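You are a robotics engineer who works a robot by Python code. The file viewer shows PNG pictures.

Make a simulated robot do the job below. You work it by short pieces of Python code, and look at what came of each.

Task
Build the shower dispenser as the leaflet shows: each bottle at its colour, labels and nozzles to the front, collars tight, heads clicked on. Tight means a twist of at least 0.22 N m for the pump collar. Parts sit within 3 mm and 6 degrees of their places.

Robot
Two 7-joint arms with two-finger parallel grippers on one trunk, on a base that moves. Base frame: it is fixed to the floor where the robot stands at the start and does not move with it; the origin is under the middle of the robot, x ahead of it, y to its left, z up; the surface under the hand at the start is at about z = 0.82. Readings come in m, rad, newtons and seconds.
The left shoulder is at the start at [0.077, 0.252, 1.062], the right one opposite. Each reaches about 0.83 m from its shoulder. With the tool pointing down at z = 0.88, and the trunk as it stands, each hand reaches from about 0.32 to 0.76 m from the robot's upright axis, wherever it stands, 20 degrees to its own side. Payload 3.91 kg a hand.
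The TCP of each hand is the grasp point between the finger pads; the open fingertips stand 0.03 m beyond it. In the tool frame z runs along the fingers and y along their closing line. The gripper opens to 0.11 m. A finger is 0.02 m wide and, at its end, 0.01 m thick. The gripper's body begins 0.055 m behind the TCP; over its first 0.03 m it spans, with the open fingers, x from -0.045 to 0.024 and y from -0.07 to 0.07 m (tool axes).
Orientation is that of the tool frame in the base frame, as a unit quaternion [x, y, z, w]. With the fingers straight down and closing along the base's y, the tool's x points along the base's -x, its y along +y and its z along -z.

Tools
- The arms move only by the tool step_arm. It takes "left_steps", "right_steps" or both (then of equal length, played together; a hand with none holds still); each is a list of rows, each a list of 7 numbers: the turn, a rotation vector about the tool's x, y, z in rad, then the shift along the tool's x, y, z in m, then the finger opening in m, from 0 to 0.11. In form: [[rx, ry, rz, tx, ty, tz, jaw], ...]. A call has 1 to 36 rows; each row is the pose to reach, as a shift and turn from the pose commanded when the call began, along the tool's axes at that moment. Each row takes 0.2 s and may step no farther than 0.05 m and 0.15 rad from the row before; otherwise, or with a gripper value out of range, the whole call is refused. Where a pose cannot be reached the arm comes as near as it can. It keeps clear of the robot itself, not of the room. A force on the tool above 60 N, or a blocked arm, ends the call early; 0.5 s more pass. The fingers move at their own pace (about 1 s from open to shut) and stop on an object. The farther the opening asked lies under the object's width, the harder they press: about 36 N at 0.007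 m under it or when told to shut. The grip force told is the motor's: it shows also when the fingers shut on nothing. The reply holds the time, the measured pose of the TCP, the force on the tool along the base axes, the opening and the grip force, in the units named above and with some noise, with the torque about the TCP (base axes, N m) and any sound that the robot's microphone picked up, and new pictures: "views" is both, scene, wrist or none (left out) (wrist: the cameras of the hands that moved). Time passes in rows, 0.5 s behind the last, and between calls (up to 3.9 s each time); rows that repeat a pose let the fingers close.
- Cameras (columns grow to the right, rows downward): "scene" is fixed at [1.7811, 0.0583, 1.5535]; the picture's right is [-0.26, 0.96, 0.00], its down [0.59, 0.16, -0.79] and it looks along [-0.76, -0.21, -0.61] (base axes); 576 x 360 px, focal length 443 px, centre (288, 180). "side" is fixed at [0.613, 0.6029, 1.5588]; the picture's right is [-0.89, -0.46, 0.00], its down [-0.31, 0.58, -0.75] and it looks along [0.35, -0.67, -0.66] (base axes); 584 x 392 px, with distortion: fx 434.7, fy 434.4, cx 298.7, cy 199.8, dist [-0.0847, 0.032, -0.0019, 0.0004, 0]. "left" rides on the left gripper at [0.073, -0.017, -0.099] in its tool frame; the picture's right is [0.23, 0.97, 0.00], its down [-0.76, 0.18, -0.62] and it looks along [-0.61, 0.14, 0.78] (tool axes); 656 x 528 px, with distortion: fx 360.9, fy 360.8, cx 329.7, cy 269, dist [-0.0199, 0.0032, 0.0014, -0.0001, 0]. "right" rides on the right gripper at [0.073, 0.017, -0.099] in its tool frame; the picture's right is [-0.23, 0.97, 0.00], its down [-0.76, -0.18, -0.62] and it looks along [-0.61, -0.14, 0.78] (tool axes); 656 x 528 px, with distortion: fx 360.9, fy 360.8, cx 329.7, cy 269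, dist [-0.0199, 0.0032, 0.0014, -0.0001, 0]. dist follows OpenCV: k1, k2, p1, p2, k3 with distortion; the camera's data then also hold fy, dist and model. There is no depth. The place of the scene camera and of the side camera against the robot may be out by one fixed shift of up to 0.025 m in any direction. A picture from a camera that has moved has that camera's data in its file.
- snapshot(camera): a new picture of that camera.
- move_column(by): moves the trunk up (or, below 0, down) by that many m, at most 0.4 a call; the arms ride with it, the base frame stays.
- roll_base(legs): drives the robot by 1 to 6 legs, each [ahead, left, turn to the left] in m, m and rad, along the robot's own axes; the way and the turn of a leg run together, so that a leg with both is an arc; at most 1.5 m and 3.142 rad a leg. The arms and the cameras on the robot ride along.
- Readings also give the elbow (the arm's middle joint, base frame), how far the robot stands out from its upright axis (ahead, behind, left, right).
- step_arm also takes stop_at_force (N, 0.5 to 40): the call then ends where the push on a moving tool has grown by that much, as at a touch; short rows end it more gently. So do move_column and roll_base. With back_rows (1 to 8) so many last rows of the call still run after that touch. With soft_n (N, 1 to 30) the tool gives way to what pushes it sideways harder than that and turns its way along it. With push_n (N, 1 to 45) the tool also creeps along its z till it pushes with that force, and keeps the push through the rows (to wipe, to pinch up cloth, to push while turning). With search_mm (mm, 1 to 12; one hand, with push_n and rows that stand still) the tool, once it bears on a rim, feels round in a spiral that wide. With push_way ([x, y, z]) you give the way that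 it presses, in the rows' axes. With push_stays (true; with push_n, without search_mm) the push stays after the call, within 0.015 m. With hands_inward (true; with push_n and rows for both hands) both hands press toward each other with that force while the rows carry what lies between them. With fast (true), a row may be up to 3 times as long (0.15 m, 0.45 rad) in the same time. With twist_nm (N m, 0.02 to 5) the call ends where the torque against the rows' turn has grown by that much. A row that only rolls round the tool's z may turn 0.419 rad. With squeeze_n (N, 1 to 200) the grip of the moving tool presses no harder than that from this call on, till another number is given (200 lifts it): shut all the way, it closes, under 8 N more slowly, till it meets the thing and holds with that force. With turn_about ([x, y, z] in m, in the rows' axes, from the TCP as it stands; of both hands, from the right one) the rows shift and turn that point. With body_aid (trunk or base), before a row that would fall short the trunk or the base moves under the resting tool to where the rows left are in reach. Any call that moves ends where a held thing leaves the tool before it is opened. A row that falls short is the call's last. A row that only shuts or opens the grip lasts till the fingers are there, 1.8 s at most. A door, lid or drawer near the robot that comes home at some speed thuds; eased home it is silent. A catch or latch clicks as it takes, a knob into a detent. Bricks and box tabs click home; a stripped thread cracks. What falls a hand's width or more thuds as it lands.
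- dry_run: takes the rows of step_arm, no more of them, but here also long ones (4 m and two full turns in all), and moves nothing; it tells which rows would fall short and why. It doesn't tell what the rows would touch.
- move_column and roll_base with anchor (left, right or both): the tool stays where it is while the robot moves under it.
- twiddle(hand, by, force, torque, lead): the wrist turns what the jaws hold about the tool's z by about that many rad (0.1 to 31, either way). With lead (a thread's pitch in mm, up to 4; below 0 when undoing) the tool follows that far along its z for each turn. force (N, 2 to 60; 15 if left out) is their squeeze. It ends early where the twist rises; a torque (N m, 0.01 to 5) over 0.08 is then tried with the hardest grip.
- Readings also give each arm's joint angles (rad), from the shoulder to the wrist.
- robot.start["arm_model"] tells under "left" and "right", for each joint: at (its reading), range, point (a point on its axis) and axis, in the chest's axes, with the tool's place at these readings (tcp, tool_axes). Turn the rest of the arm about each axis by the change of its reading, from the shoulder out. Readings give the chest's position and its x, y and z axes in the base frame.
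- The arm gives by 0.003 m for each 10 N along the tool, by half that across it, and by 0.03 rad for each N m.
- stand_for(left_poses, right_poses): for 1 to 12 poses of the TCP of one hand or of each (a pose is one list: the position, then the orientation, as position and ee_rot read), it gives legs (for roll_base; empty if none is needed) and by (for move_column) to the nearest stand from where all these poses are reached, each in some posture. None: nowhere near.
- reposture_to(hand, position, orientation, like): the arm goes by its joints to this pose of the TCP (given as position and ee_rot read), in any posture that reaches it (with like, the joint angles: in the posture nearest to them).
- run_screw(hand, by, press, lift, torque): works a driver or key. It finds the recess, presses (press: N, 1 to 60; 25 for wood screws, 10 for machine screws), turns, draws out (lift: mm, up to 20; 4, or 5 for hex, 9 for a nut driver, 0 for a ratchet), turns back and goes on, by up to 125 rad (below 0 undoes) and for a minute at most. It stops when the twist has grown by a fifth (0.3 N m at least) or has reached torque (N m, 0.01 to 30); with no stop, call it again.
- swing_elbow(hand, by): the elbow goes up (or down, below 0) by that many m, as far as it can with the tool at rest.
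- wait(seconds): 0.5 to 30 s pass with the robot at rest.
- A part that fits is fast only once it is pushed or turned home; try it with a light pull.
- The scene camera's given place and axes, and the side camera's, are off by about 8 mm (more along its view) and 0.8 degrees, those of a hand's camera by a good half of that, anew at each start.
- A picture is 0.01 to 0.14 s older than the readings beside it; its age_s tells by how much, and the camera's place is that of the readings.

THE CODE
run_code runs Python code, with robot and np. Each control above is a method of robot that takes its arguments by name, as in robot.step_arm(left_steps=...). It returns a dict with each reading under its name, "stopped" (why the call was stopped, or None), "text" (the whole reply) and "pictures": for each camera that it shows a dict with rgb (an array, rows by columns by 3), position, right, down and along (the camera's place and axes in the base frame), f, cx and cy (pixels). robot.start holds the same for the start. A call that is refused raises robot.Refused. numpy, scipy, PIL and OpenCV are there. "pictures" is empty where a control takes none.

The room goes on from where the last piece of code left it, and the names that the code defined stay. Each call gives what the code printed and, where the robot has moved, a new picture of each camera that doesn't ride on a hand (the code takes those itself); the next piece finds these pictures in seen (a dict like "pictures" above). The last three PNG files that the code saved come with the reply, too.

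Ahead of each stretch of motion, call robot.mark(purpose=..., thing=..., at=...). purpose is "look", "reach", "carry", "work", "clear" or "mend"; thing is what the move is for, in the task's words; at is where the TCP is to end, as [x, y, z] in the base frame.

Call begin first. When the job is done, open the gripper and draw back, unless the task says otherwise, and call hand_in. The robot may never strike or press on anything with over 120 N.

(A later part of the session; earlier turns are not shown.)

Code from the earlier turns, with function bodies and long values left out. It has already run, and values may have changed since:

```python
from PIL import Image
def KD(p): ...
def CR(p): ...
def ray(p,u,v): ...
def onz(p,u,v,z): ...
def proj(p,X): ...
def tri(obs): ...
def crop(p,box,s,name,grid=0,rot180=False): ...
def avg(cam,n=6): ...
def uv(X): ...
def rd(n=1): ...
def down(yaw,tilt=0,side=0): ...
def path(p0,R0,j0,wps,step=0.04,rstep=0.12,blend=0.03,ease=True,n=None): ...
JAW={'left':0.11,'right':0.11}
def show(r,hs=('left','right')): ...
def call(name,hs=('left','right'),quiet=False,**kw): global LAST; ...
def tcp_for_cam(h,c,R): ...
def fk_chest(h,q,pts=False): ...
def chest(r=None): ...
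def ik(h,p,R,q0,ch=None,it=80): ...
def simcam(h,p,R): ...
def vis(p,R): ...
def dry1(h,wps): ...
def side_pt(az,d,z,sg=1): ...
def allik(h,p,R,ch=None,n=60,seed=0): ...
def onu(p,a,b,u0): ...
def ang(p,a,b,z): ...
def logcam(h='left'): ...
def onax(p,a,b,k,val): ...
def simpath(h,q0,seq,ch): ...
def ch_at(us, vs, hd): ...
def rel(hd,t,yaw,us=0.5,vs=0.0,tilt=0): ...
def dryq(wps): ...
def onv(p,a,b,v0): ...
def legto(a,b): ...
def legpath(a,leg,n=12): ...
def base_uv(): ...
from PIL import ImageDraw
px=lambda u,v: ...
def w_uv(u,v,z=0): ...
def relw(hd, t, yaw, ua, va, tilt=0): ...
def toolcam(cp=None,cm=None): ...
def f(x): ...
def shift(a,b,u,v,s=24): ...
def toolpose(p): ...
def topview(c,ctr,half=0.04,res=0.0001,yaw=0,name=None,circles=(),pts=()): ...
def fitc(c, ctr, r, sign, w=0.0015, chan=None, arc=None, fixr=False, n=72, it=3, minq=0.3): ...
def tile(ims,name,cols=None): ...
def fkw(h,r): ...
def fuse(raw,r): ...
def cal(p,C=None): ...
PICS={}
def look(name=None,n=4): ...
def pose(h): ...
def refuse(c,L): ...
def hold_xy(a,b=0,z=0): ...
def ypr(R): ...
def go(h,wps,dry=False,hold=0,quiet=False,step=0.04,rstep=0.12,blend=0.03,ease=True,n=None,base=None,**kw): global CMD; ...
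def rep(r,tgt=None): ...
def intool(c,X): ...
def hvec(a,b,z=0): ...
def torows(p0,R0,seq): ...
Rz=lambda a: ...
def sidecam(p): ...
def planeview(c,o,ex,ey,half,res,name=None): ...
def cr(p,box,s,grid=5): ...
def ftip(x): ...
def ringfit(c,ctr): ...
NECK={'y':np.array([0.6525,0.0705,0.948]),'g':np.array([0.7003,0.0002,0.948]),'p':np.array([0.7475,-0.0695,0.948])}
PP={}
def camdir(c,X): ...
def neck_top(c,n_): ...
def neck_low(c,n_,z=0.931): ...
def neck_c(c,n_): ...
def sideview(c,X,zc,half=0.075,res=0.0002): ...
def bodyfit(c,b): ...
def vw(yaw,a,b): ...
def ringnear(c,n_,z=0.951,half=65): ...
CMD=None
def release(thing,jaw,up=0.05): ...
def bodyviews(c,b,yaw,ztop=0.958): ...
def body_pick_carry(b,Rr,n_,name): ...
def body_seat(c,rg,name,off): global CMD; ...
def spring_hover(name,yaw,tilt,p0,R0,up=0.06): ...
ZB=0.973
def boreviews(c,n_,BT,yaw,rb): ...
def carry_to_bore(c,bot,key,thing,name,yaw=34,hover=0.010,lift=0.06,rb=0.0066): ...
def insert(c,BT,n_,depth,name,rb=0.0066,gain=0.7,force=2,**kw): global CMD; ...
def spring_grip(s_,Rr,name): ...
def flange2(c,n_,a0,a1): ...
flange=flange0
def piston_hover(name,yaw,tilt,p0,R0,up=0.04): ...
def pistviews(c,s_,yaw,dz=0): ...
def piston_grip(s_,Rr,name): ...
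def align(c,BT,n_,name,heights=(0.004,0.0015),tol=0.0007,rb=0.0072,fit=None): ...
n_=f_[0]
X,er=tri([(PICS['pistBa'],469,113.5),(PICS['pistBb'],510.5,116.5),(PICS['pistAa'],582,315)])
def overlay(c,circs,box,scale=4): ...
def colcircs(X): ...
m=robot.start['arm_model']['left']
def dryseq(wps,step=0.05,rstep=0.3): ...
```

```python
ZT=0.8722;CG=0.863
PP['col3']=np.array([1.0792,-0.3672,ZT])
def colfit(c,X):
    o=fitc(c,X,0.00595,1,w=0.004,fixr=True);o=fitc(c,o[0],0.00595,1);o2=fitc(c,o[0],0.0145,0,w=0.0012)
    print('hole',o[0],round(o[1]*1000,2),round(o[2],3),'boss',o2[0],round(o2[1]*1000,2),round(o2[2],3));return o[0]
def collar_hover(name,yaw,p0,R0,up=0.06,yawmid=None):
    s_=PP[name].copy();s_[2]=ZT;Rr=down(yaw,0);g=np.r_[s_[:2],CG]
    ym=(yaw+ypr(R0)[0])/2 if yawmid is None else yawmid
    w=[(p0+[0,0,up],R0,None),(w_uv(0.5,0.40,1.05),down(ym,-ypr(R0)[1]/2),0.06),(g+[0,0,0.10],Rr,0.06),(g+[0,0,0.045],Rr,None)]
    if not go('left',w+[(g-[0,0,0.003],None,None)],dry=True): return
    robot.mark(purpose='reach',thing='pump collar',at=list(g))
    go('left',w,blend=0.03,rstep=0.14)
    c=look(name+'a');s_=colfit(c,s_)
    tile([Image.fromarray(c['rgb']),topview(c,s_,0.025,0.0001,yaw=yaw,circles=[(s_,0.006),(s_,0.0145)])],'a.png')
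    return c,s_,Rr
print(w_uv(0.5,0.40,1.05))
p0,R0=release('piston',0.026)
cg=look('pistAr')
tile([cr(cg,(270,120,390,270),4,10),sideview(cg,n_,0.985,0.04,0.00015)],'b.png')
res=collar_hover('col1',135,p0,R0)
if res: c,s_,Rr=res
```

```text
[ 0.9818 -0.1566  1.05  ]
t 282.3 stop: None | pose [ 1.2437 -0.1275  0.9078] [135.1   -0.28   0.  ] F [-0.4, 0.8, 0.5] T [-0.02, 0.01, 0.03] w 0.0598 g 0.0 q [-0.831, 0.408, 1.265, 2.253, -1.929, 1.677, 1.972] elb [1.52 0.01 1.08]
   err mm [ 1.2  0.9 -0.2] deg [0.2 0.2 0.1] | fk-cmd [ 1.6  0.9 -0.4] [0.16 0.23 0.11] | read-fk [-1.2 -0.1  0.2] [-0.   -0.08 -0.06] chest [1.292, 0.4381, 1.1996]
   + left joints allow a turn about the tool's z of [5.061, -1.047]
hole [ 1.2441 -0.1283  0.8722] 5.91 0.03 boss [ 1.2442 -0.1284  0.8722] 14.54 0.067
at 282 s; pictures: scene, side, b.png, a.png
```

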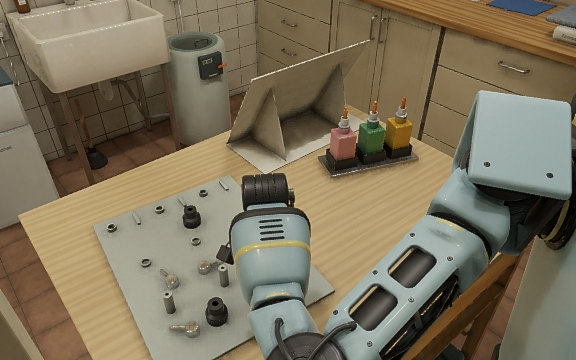

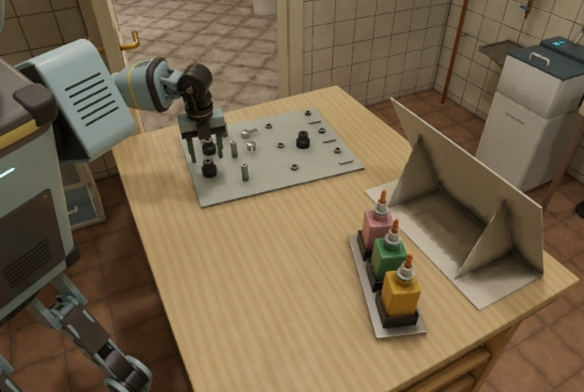

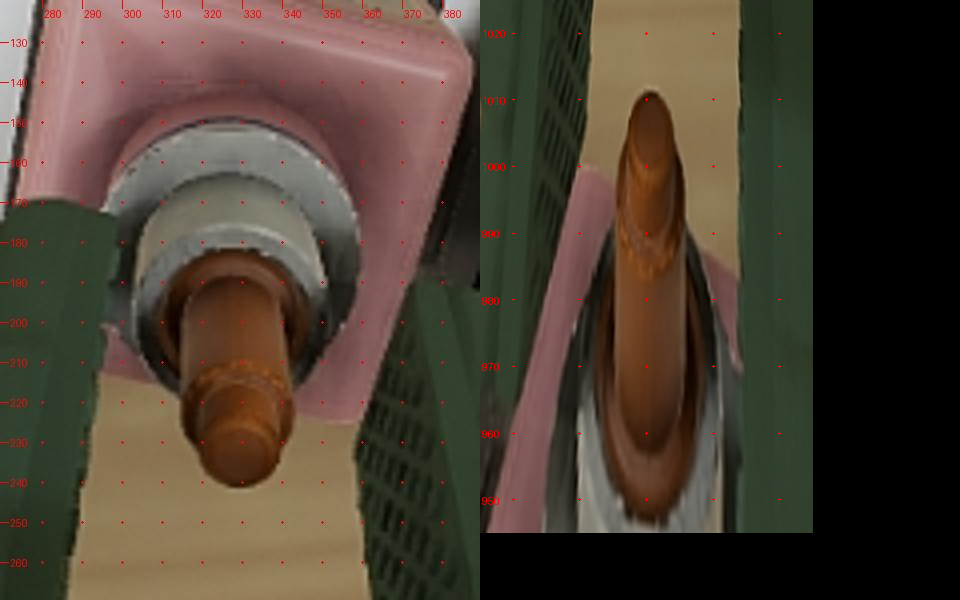

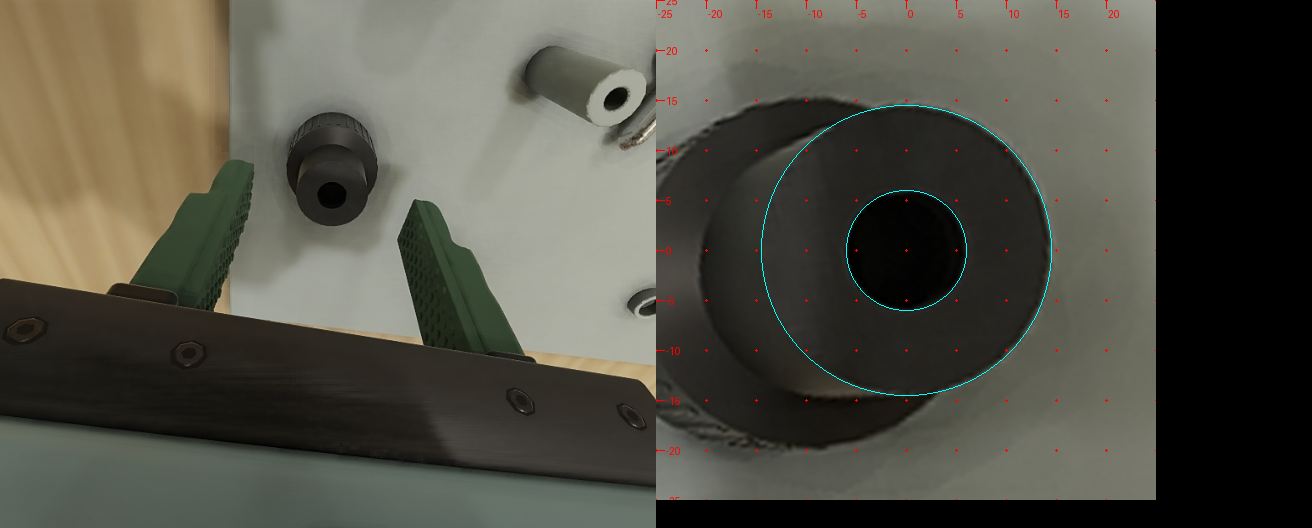

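```python
def collar_grip(s_,Rr,name,sq=20):
    g=np.r_[s_[:2],CG]
    go('left',[(g+[0,0,0.028],Rr,None),(g+[0,0,0.010],Rr,0.054)],step=0.015,blend=0.005,quiet=True)
    c=look(name+'m');s2=colfit(c,s_);print('in tool',intool(c,s2)*1000)
    g=np.r_[s2[:2],CG]
    go('left',[(g,Rr,0.05)],step=0.006,quiet=True)
    go('left',[(None,None,0.0)],squeeze_n=sq)
    c=look(name+'b');s3=colfit(c,s2);TT=intool(c,s3);print('top in tool',TT*1000)
    tile([cr(c,(230,90,430,300),3,20),topview(c,s3,0.025,0.0001,yaw=ypr(Rr)[0],circles=[(s3,0.006),(s3,0.0145)])],'a.png')
    return c,s3,TT
c,s3,TT=collar_grip(s_,Rr,'col1')
```

```text
hole [ 1.2439 -0.1287  0.8722] 5.93 0.021 boss [ 1.2439 -0.1287  0.8722] 14.4 0.038
in tool [-0.1535 -0.4022  0.1795]
t 285.5 stop: None | pose [ 1.2439 -0.1274  0.8624] [135.28  -0.04   0.28] F [0.3, 0.7, 0.3] T [-0.04, 0.0, -0.02] w 0.0403 g 17.3 q [-0.791, 0.386, 1.131, 2.199, -2.042, 1.588, 1.946] elb [1.52 0.02 1.06]
   err mm [ 0.2  0.  -0. ] deg [0.01 0.   0.02] | fk-cmd [ 1.3  1.4 -1.7] [-0.03  0.14  0.05] | read-fk [-1.3  0.1  0.7] [-0.04 -0.04  0.04] chest [1.292, 0.438, 1.1996]
   + left_mean force [-0.26, -0.25, -0.15]
   + left joints allow a turn about the tool's z of [5.061, -1.222]
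hole [ 1.2444 -0.1277  0.8722] 5.94 0.025 boss [ 1.2444 -0.1277  0.8722] 14.42 0.032
top in tool [ 0.5125 -0.0576 -9.8489]
at 286 s; pictures: scene, side, a.png
```

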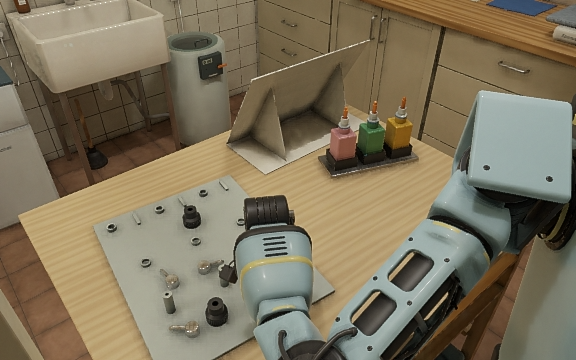

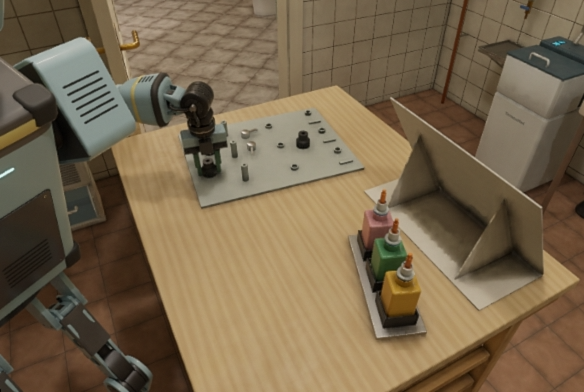

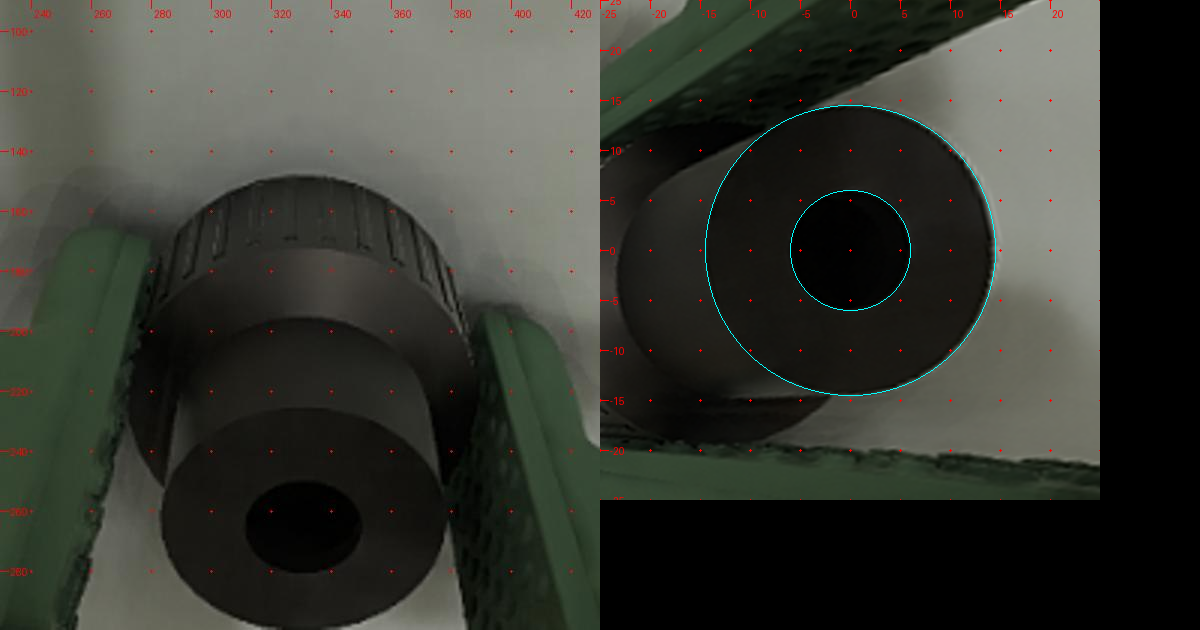

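```python
def collar_carry(TT,key,name,yaw=135):
    BT=TT+[0,0,0.0432];p0,R0=pose('left');R2=down(yaw,0)
    n_=np.r_[NECK[key][:2],ZB];tg=np.r_[n_[:2],1.011]-R2.apply(BT)
    w=[(p0+[0,0,0.07],R0,None),(w_uv(0.53,0.42,1.062),down((yaw+ypr(R0)[0])/2,0),None),(tg+[0,0,0.022],R2,None),(tg,R2,None)]
    if not go('left',w+[(tg-[0,0,0.08],None,None)],dry=True): return
    robot.mark(purpose='carry',thing='pump collar',at=list(tg-[0,0,0.068]))
    go('left',w,blend=0.015)
    c=look(name+'c');return c,BT,n_
res=collar_carry(TT,'y','col1')
if res:
    c,BT,n_=res
    f_=flange(c,n_,-70,30);bt=c['tcp']+c['R'].apply(BT);print(f_,(bt-f_[0])*1000)
    tile([cr(c,(230,60,430,300),3,20),topview(c,n_-[0,0,0.0215],0.03,0.0001,yaw=135,circles=[(f_[0],0.0154),(f_[0],0.0103)])],'a.png')
```

```text
t 290.2 stop: None | pose [0.6507 0.0697 1.0443] [135.16   0.08  -0.01] F [-0.6, 0.0, -0.3] T [0.03, -0.03, -0.07] w 0.0402 g 17.3 q [-1.051, 2.555, 1.311, 0.726, -1.356, 1.56, 2.539] elb [0.96 0.05 1.23]
   err mm [-1.3 -0.3 -0. ] deg [-0.05 -0.06  0.16] | fk-cmd [-0.4  2.1  0.1] [-0.12  0.06  0.19] | read-fk [ 0.1 -1.3  0.8] [ 0.06  0.07 -0.08] chest [1.2909, 0.4376, 1.1998]
   + left joints allow a turn about the tool's z of [5.411, -0.349]
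(array([0.6523, 0.0693, 0.973 ]), 0.15171588581744477) [-1.196   0.0043 37.9843]
at 290 s; pictures: scene, side, a.png
```

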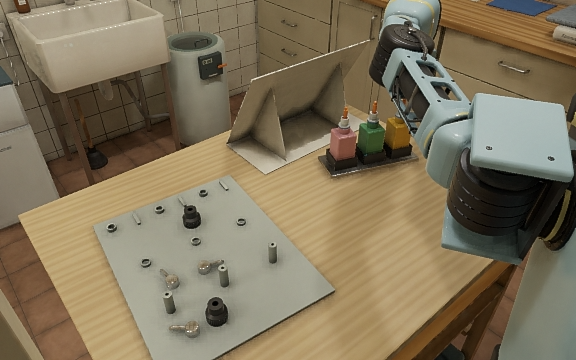

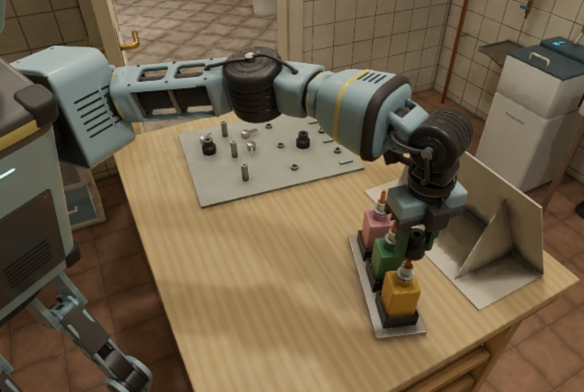

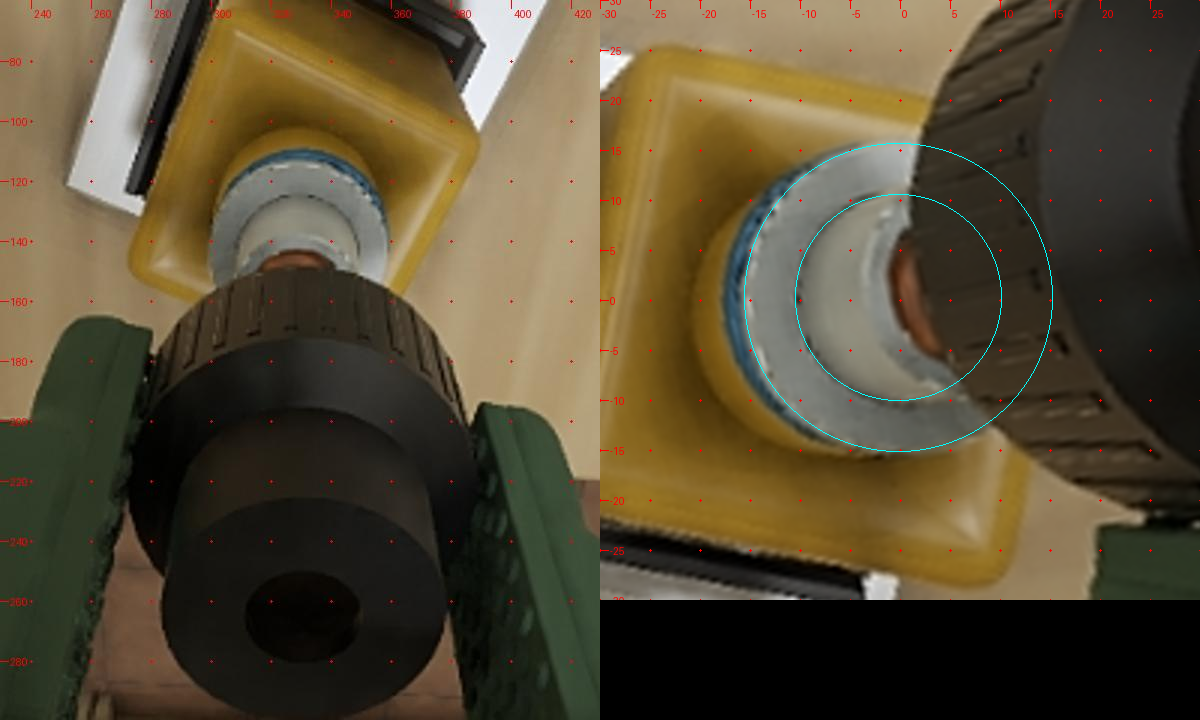

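```python
n_=f_[0]
def collar_down(BT,n_,zb,name,gain=1.0,step=0.012,**kw):
    global CMD
    p0,R0=pose('left');bt=p0+R0.apply(BT);d=(n_-bt)*gain;dz=zb-bt[2]
    r=go('left',[(p0+[d[0],d[1],dz*0.3],None,None),(p0+[d[0],d[1],dz],None,None)],step=step,blend=0.002,**kw)
    if r['stopped']: CMD=None
    c=look(name);bt=c['tcp']+c['R'].apply(BT);print('bottom',bt,'off mm',(bt-n_)[:2]*1000)
    tp=c['tcp']+c['R'].apply(BT-[0,0,0.0432]);yaw=ypr(c['R'])[0]
    tile([cr(c,(230,60,430,320),3,20),topview(c,tp,0.02,0.00007,yaw=yaw,circles=[(tp,0.006),(tp,0.0145)])],'a.png')
    return c
c=collar_down(BT,n_,0.971,'col1d')
```

```text
t 291.4 stop: None | pose [0.6522 0.0694 1.0044] [135.18  -0.    -0.1 ] F [1.7, 1.3, -0.6] T [0.0, -0.01, -0.01] w 0.0402 g 17.4 q [-1.103, 2.538, 1.283, 0.761, -1.344, 1.482, 2.553] elb [0.96 0.04 1.22]
   err mm [ 0.3 -0.3  0. ] deg [ 0.12 -0.01  0.02] | fk-cmd [0.  1.4 0.2] [-0.02  0.06  0.21] | read-fk [-0.4 -0.8 -0.4] [ 0.06  0.03 -0.1 ] chest [1.2907, 0.4377, 1.1998]
   + left joints allow a turn about the tool's z of [5.411, -0.349]
bottom [0.6526 0.0691 0.971 ] off mm [ 0.2851 -0.1846]
at 291 s; pictures: scene, side, a.png
```

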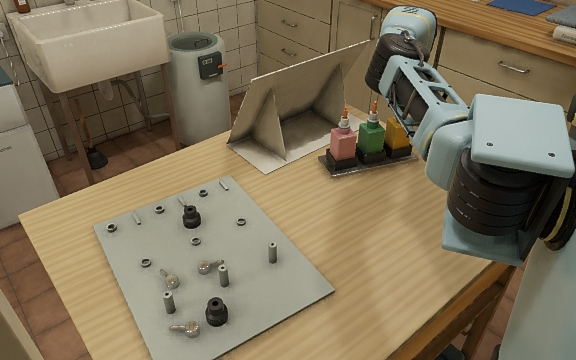

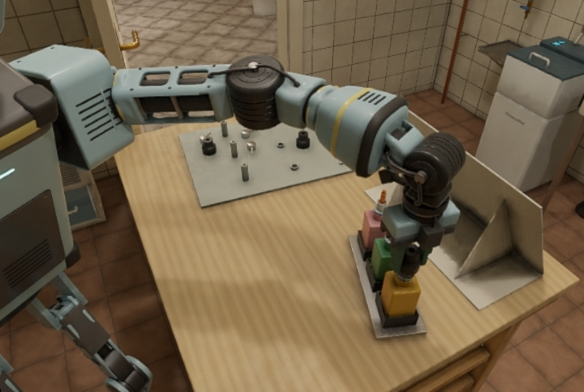

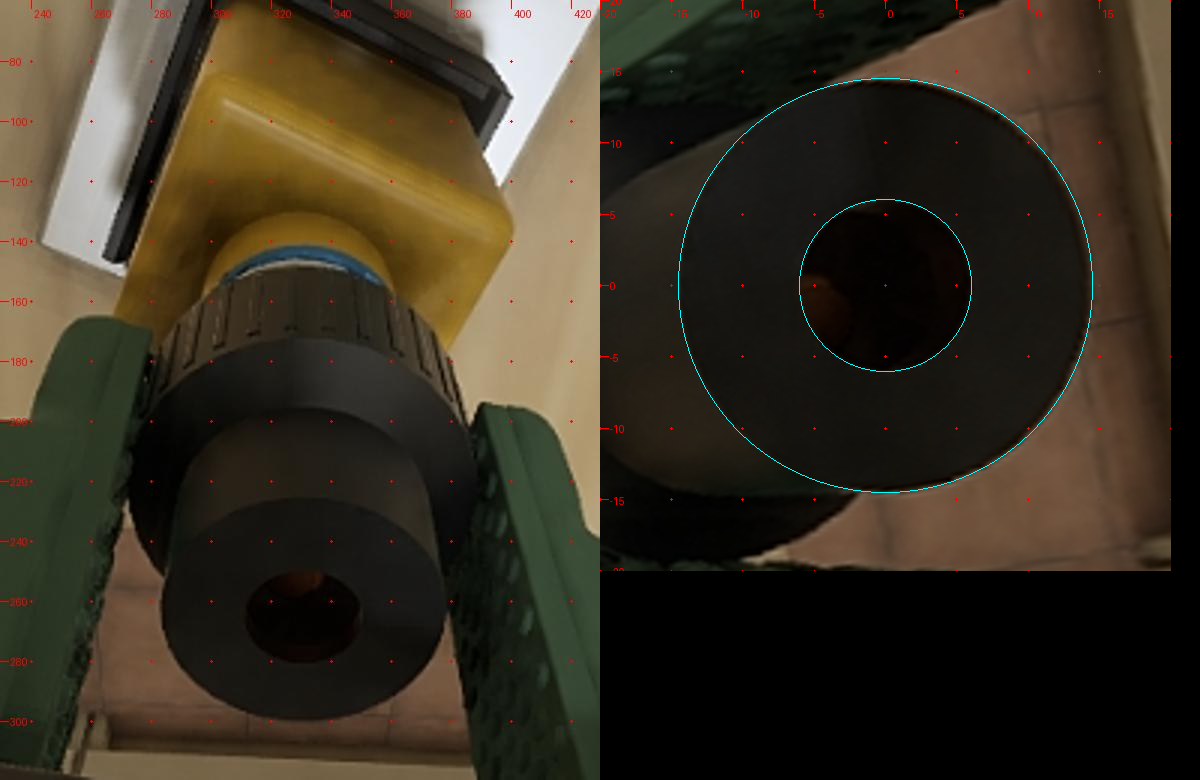

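```python
c=collar_down(BT,n_,0.932,'col1e',gain=0.0,step=0.005,stop_at_force=4,soft_n=2)
```

```text
t 293.0 stop: stopped in row 6 (left hand): the force on the tool changed by as much as was asked; the commanded pose now lies on the row's line, as far along as the tool got | pose [0.6519 0.0692 0.9901] [135.19  -0.05  -0.07] F [0.0, 0.5, 2.1] T [0.02, -0.02, 0.02] w 0.0402 g 17.5 q [-1.121, 2.539, 1.267, 0.759, -1.333, 1.452, 2.55] elb [0.96 0.04 1.21]
   err mm [-0.3 -0.2 24.7] deg [0.01 0.05 0.01] | fk-cmd [-0.4  0.7 25. ] [0.07 0.14 0.24] | read-fk [-0.4 -0.4 -0.5] [-0.03 -0.05 -0.13] chest [1.2905, 0.4376, 1.1997]
   + left joints allow a turn about the tool's z of [5.411, -0.349]
   + stopped in row 6 (left hand) the force on the tool changed by as much as was asked; the commanded pose now lies on the row's line, as far along as the tool got
bottom [0.6523 0.0689 0.9567] off mm [-0.0875 -0.3811]
at 293 s; pictures: scene, side, a.png
```

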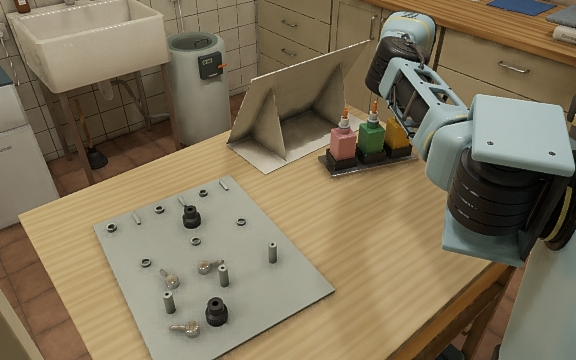

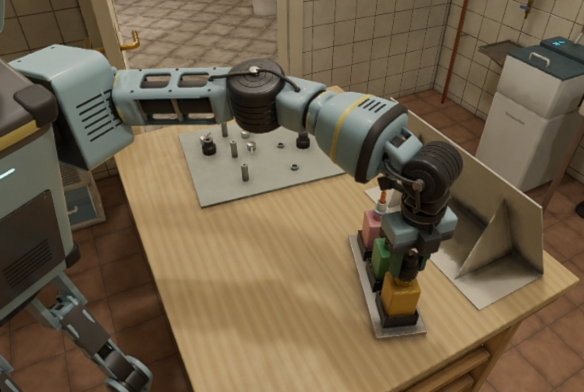

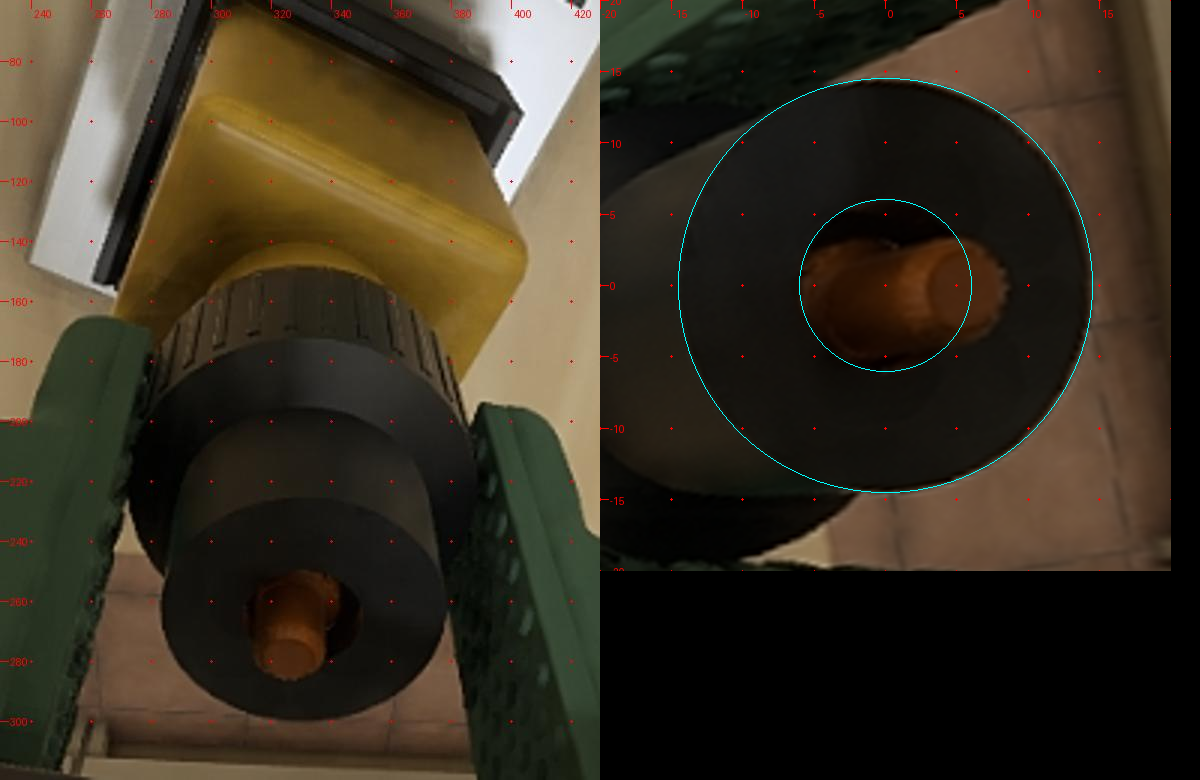

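```python
p0,R0=pose('left');d=vw(135,0.3,-1.1)
r=go('left',[(p0+d+[0,0,0.0006],None,None)],n=2,quiet=True)
c=collar_down(BT,n_,0.932,'col1f',gain=0.0,step=0.005,stop_at_force=4,soft_n=2)
```

```text
t 295.1 stop: stopped in row 3 (left hand): the force on the tool changed by as much as was asked; the commanded pose now lies on the row's line, as far along as the tool got | pose [0.6528 0.0711 0.9898] [135.19  -0.01  -0.05] F [-0.2, 0.8, 1.8] T [0.0, -0.01, -0.02] w 0.0402 g 17.6 q [-1.117, 2.538, 1.26, 0.77, -1.33, 1.45, 2.559] elb [0.96 0.04 1.21]
   err mm [-0.2 -0.2 24.4] deg [ 0.07 -0.    0.05] | fk-cmd [ 0.2  1.3 24.7] [-0.04 -0.02  0.04] | read-fk [-0.1 -0.6 -1. ] [ 0.06 -0.   -0.15] chest [1.2907, 0.4378, 1.1997]
   + left joints allow a turn about the tool's z of [5.585, -0.349]
   + stopped in row 3 (left hand) the force on the tool changed by as much as was asked; the commanded pose now lies on the row's line, as far along as the tool got
bottom [0.6532 0.0709 0.9564] off mm [0.8499 1.542 ]
at 295 s; pictures: scene, side, a.png
```

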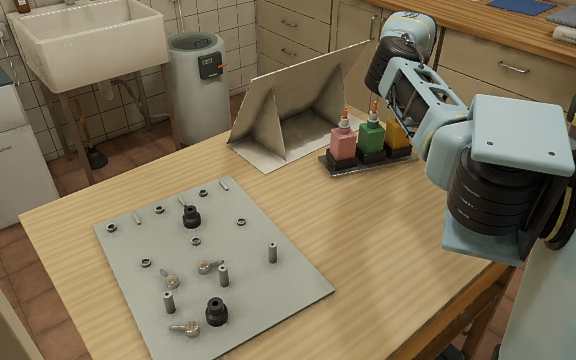

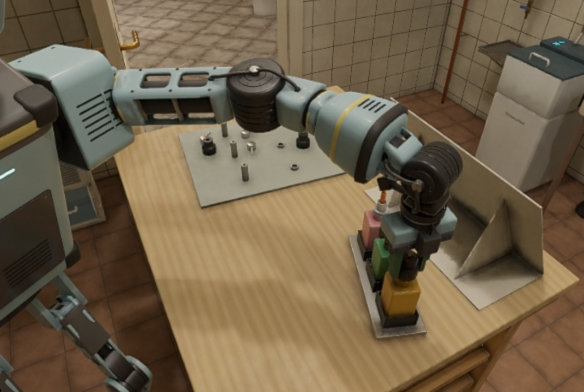

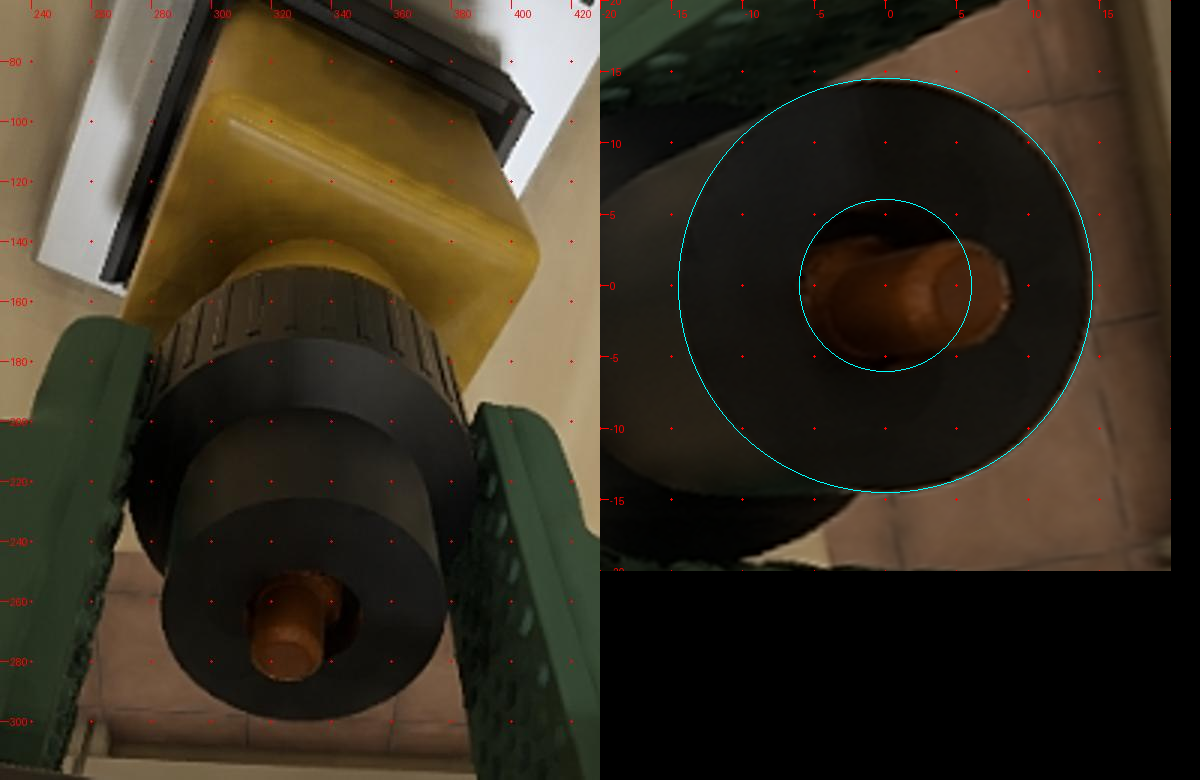

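```python
robot.mark(purpose='mend',thing='pump collar',at=[0.6528,0.0711,0.993])
p0,R0=pose('left')
r=go('left',[(p0+[0,0,0.003],None,None)],n=2)
def tipfit(c,BT,z=1.006,guess=None):
    tp=c['tcp']+c['R'].apply(BT-[0,0,0.0432]);yaw=ypr(c['R'])[0];X=np.r_[tp[:2],z] if guess is None else guess
    A=camdir(c,X)
    o=fitc(c,X,0.0033,-1,w=0.0025,chan=(1,0,-0.5),arc=(A-100,A+100),fixr=True)
    return o,tp
c=look('col1g');tp=c['tcp']+c['R'].apply(BT-[0,0,0.0432]);print(tp,(tp-n_)[:2]*1000)
X=np.r_[tp[:2],1.006]
tile([cr(c,(280,220,380,320),6,10),topview(c,X,0.012,0.00004,yaw=135,circles=[(X,0.0033)]),topview(c,X-[0,0,0.009],0.012,0.00004,yaw=135,circles=[(X,0.005),(X,0.0035)])],'a.png')
```

```text
t 295.8 stop: None | pose [0.6532 0.0706 0.9927] [135.14   0.03  -0.06] F [0.2, -0.3, 0.2] T [0.02, -0.01, -0.03] w 0.0402 g 17.7 q [-1.114, 2.539, 1.258, 0.766, -1.328, 1.454, 2.555] elb [0.96 0.04 1.21]
   err mm [ 0.5 -0.5 -0.1] deg [-0.02 -0.03 -0.05] | fk-cmd [-0.1 -0.5 -0.2] [-0.04 -0.09 -0.01] | read-fk [ 1.3 -0.7  0.4] [ 0.    0.12 -0.11] chest [1.2908, 0.4378, 1.1998]
   + left joints allow a turn about the tool's z of [5.585, -0.349]
[0.6536 0.0703 1.0025] [1.283  0.9785]
at 296 s; pictures: scene, side, a.png
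```

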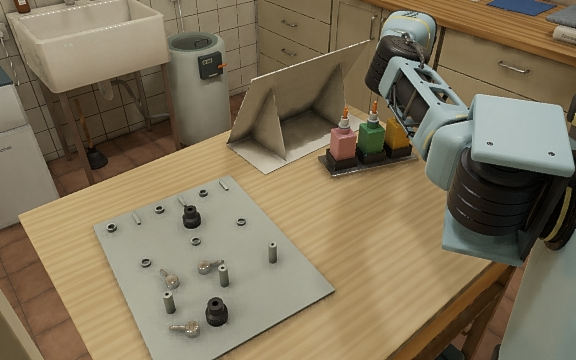

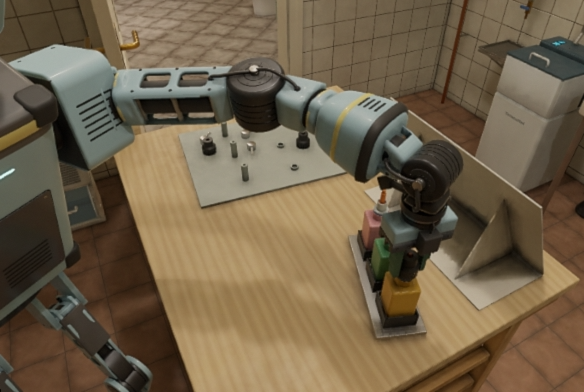

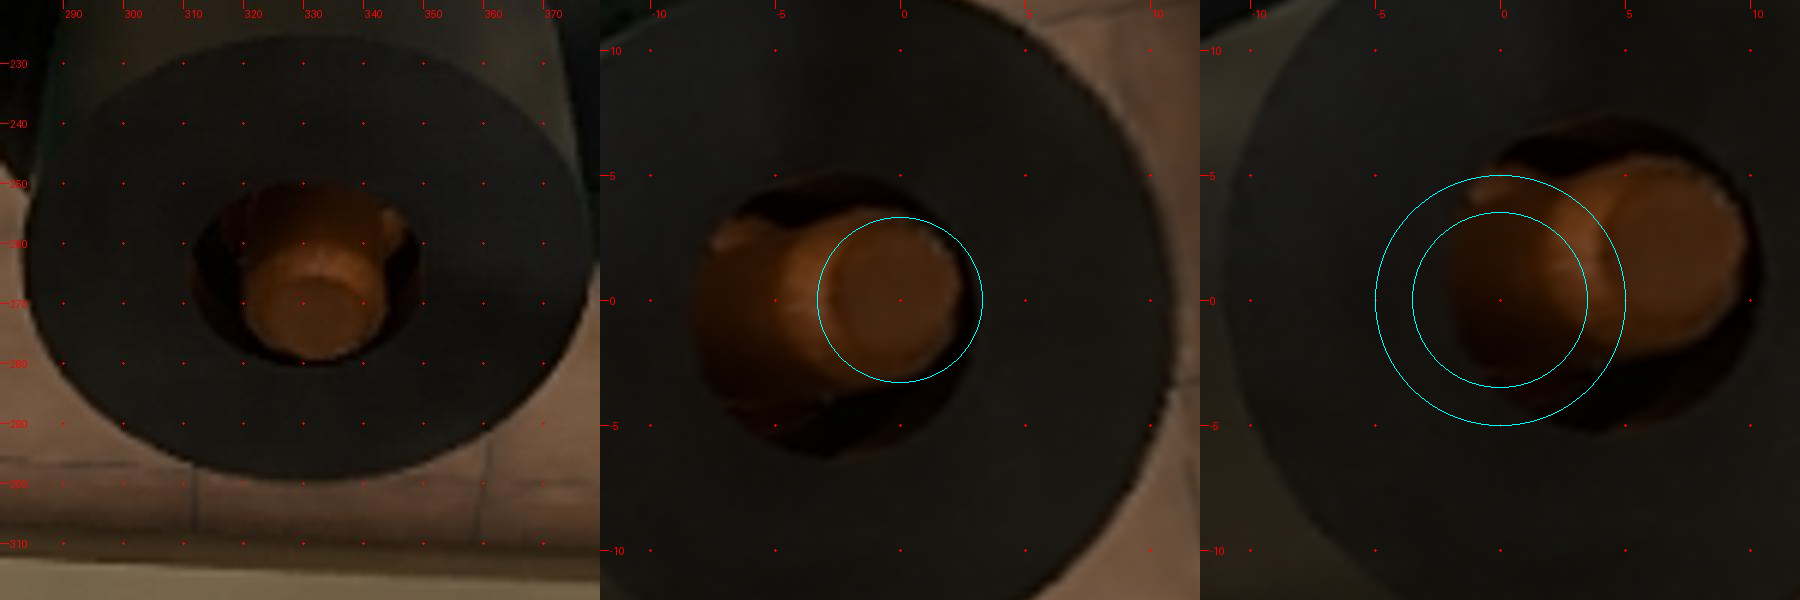

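```python
robot.mark(purpose='carry',thing='pump collar',at=[0.6525,0.0700,0.975])
p0,R0=pose('left')
r=go('left',[(p0+[0,-0.0001,-0.004],None,None),(p0+[-0.0006,-0.0004,-0.008],None,None),(p0+[-0.0006,-0.0004,-0.027],None,None)],step=0.004,blend=0.001,stop_at_force=4,soft_n=2)
CMD=None
def colview(name,BT,n_):
    c=look(name);bt=c['tcp']+c['R'].apply(BT);print('bottom',bt,'off mm',(bt-n_)[:2]*1000)
    tp=c['tcp']+c['R'].apply(BT-[0,0,0.0432]);yaw=ypr(c['R'])[0]
    tile([cr(c,(230,60,430,350),3,20),topview(c,tp,0.02,0.00007,yaw=yaw,circles=[(tp,0.006),(tp,0.0145)])],'a.png');return c
c=colview('col1h',BT,n_)
```

```text
t 297.1 stop: stopped in row 4 (left hand): the force on the tool changed by as much as was asked; the commanded pose now lies on the row's line, as far along as the tool got | pose [0.6521 0.0701 0.9849] [135.19   0.08  -0.06] F [-0.1, -0.8, -0.1] T [0.03, 0.0, 0.02] w 0.0402 g 17.5 q [-1.126, 2.546, 1.253, 0.75, -1.323, 1.443, 2.546] elb [0.96 0.04 1.21]
   err mm [-0.6 -0.1 19.3] deg [-0.03 -0.04  0.05] | fk-cmd [-0.5 -0.9 19.8] [-0.03 -0.11  0.01] | read-fk [-0.8  0.4 -1.1] [-0.06  0.04 -0.13] chest [1.2908, 0.4378, 1.1997]
   + left joints allow a turn about the tool's z of [5.411, -0.349]
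   + stopped in row 4 (left hand) the force on the tool changed by as much as was asked; the commanded pose now lies on the row's line, as far along as the tool got
bottom [0.6525 0.0698 0.9516] off mm [0.183  0.4865]
at 297 s; pictures: scene, side, a.png
```

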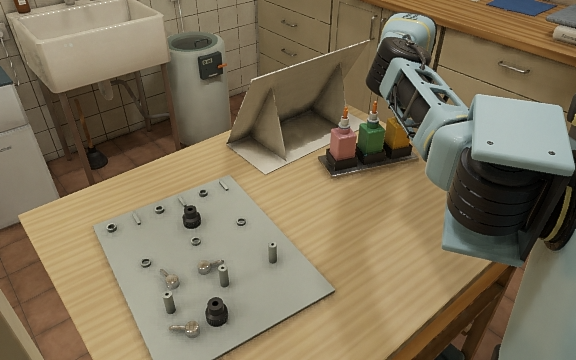

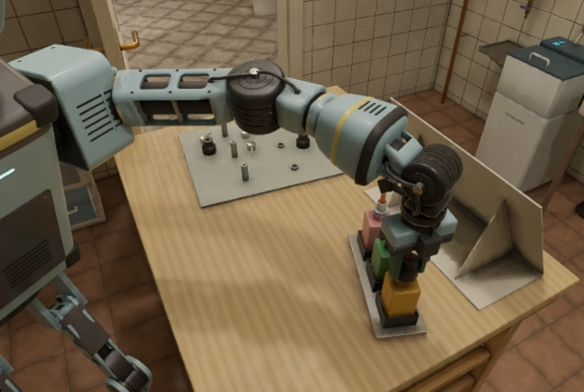

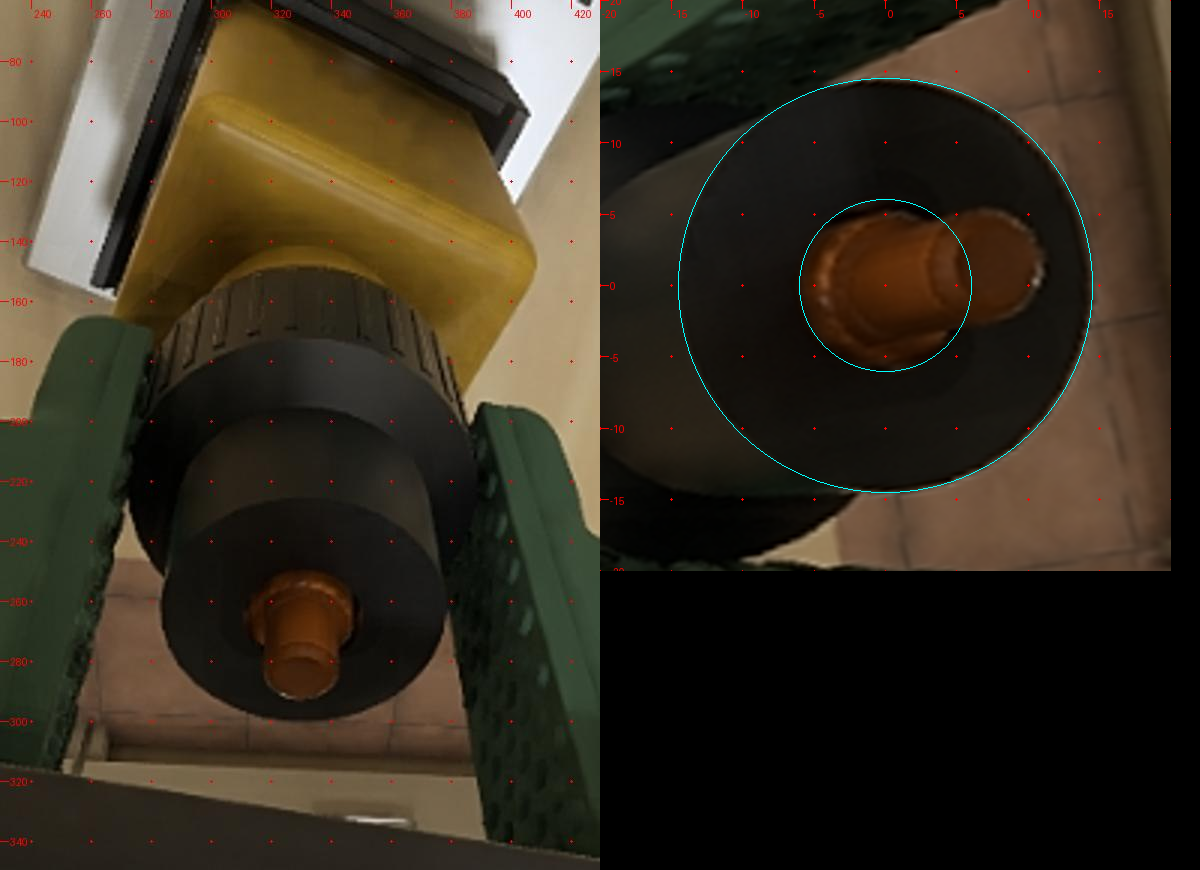

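```python
N=np.r_[n_[:2],0.931]
ims=[topview(PICS[k],N,0.035,0.00011,yaw=135,circles=[(N,0.015)]) for k in ['col1c','col1d','col1h']]
tile(ims,'a.png')
for k in ['col1c','col1d','col1e','col1f','col1g','col1h']:
    cc=PICS[k];A=camdir(cc,N)
    try:
        o=fitc(cc,N,0.015,0,w=0.0015,arc=(A+180-35,A+180+35),fixr=True);print(k,(o[0]-N)[:2]*1000,o[2],(cc['tcp']+cc['R'].apply(BT)-N)*1000)
    except Exception as ex: print(k,ex)
```

```text
col1c [ 0.8388 -0.297 ] 0.07364236130730055 [-1.196   0.0043 79.9843]
col1d [0.0715 0.7519] 0.06687500990239584 [ 0.2851 -0.1846 40.0387]
col1e [-0.1274  0.4832] 0.05680288117983906 [-0.0875 -0.3811 25.7322]
col1f [0.3962 0.6459] 0.04092782993797214 [ 0.8499  1.542  25.4016]
col1g [0.8928 0.8204] 0.041690663529912915 [ 1.3312  0.9905 28.3261]
col1h [1.0752 0.3117] 0.04938013186398492 [ 0.183   0.4865 20.5851]
at 297 s; pictures: a.png
```

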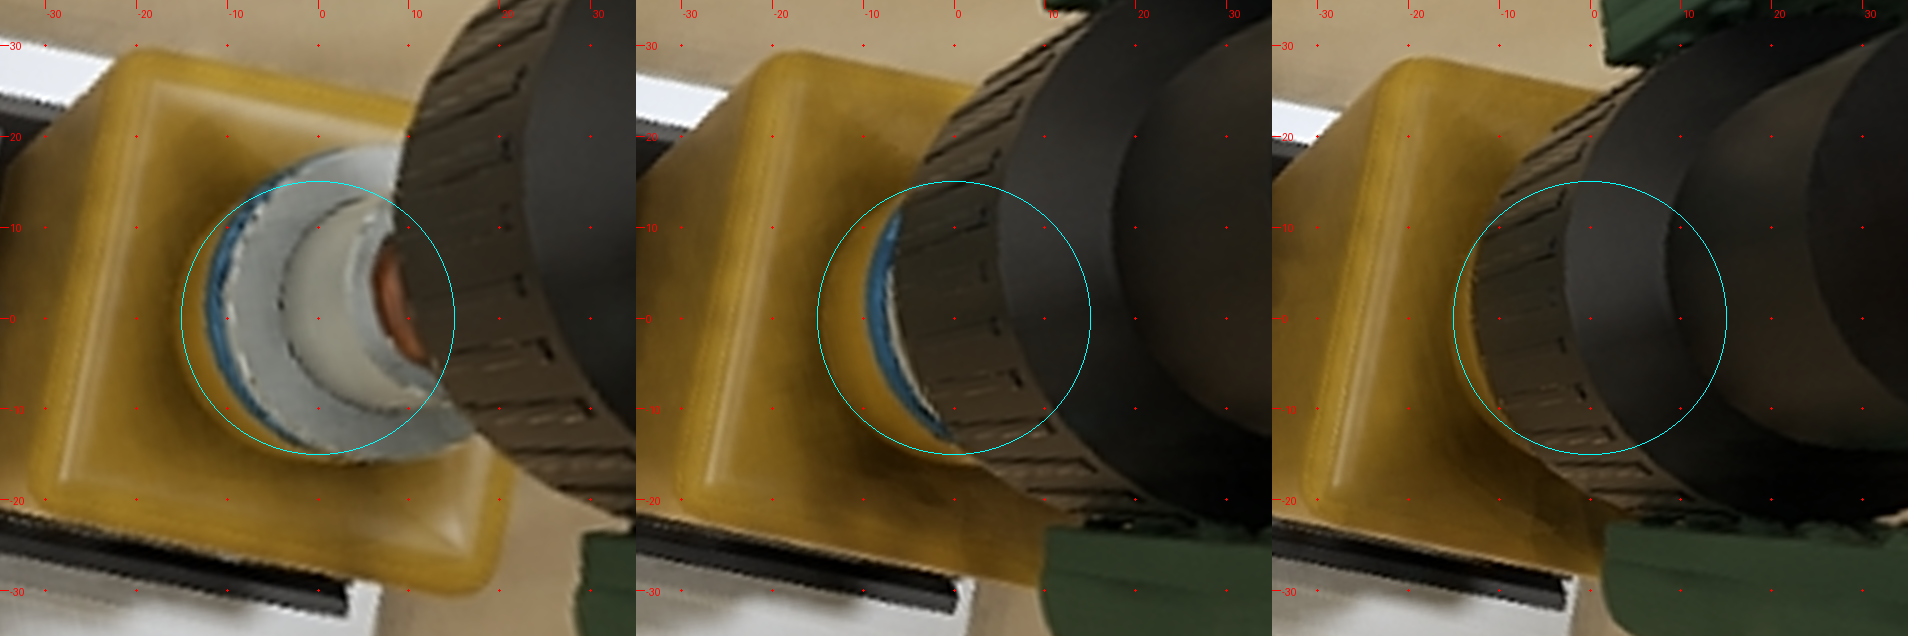

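```python
p0,R0=pose('left');d=np.array([0.0007,-0.0005,0])
r=go('left',[(p0+d+[0,0,0.0003],None,None),(p0+d+[0,0,-0.020],None,None)],step=0.003,blend=0.0003,stop_at_force=5,soft_n=2)
CMD=None
c=colview('col1i',BT,n_)
```

```text
t 298.3 stop: stopped in row 4 (left hand): the force on the tool changed by as much as was asked; the commanded pose now lies on the row's line, as far along as the tool got | pose [0.6515 0.0699 0.9851] [135.17   0.08  -0.04] F [-0.2, 0.7, 0.0] T [0.03, 0.0, 0.01] w 0.0402 g 17.3 q [-1.124, 2.55, 1.248, 0.745, -1.319, 1.442, 2.543] elb [0.95 0.04 1.21]
   err mm [-1.3  0.3 20.2] deg [-0.02  0.01 -0.02] | fk-cmd [-2.   0.6 21.1] [-0.02  0.01 -0.05] | read-fk [-0.5 -0.4 -1.5] [-0.01 -0.01 -0.06] chest [1.2907, 0.4377, 1.1997]
   + left joints allow a turn about the tool's z of [5.411, -0.349]
   + stopped in row 4 (left hand) the force on the tool changed by as much as was asked; the commanded pose now lies on the row's line, as far along as the tool got
bottom [0.6519 0.0695 0.9517] off mm [-0.4263  0.2398]
at 298 s; pictures: scene, side, a.png
```

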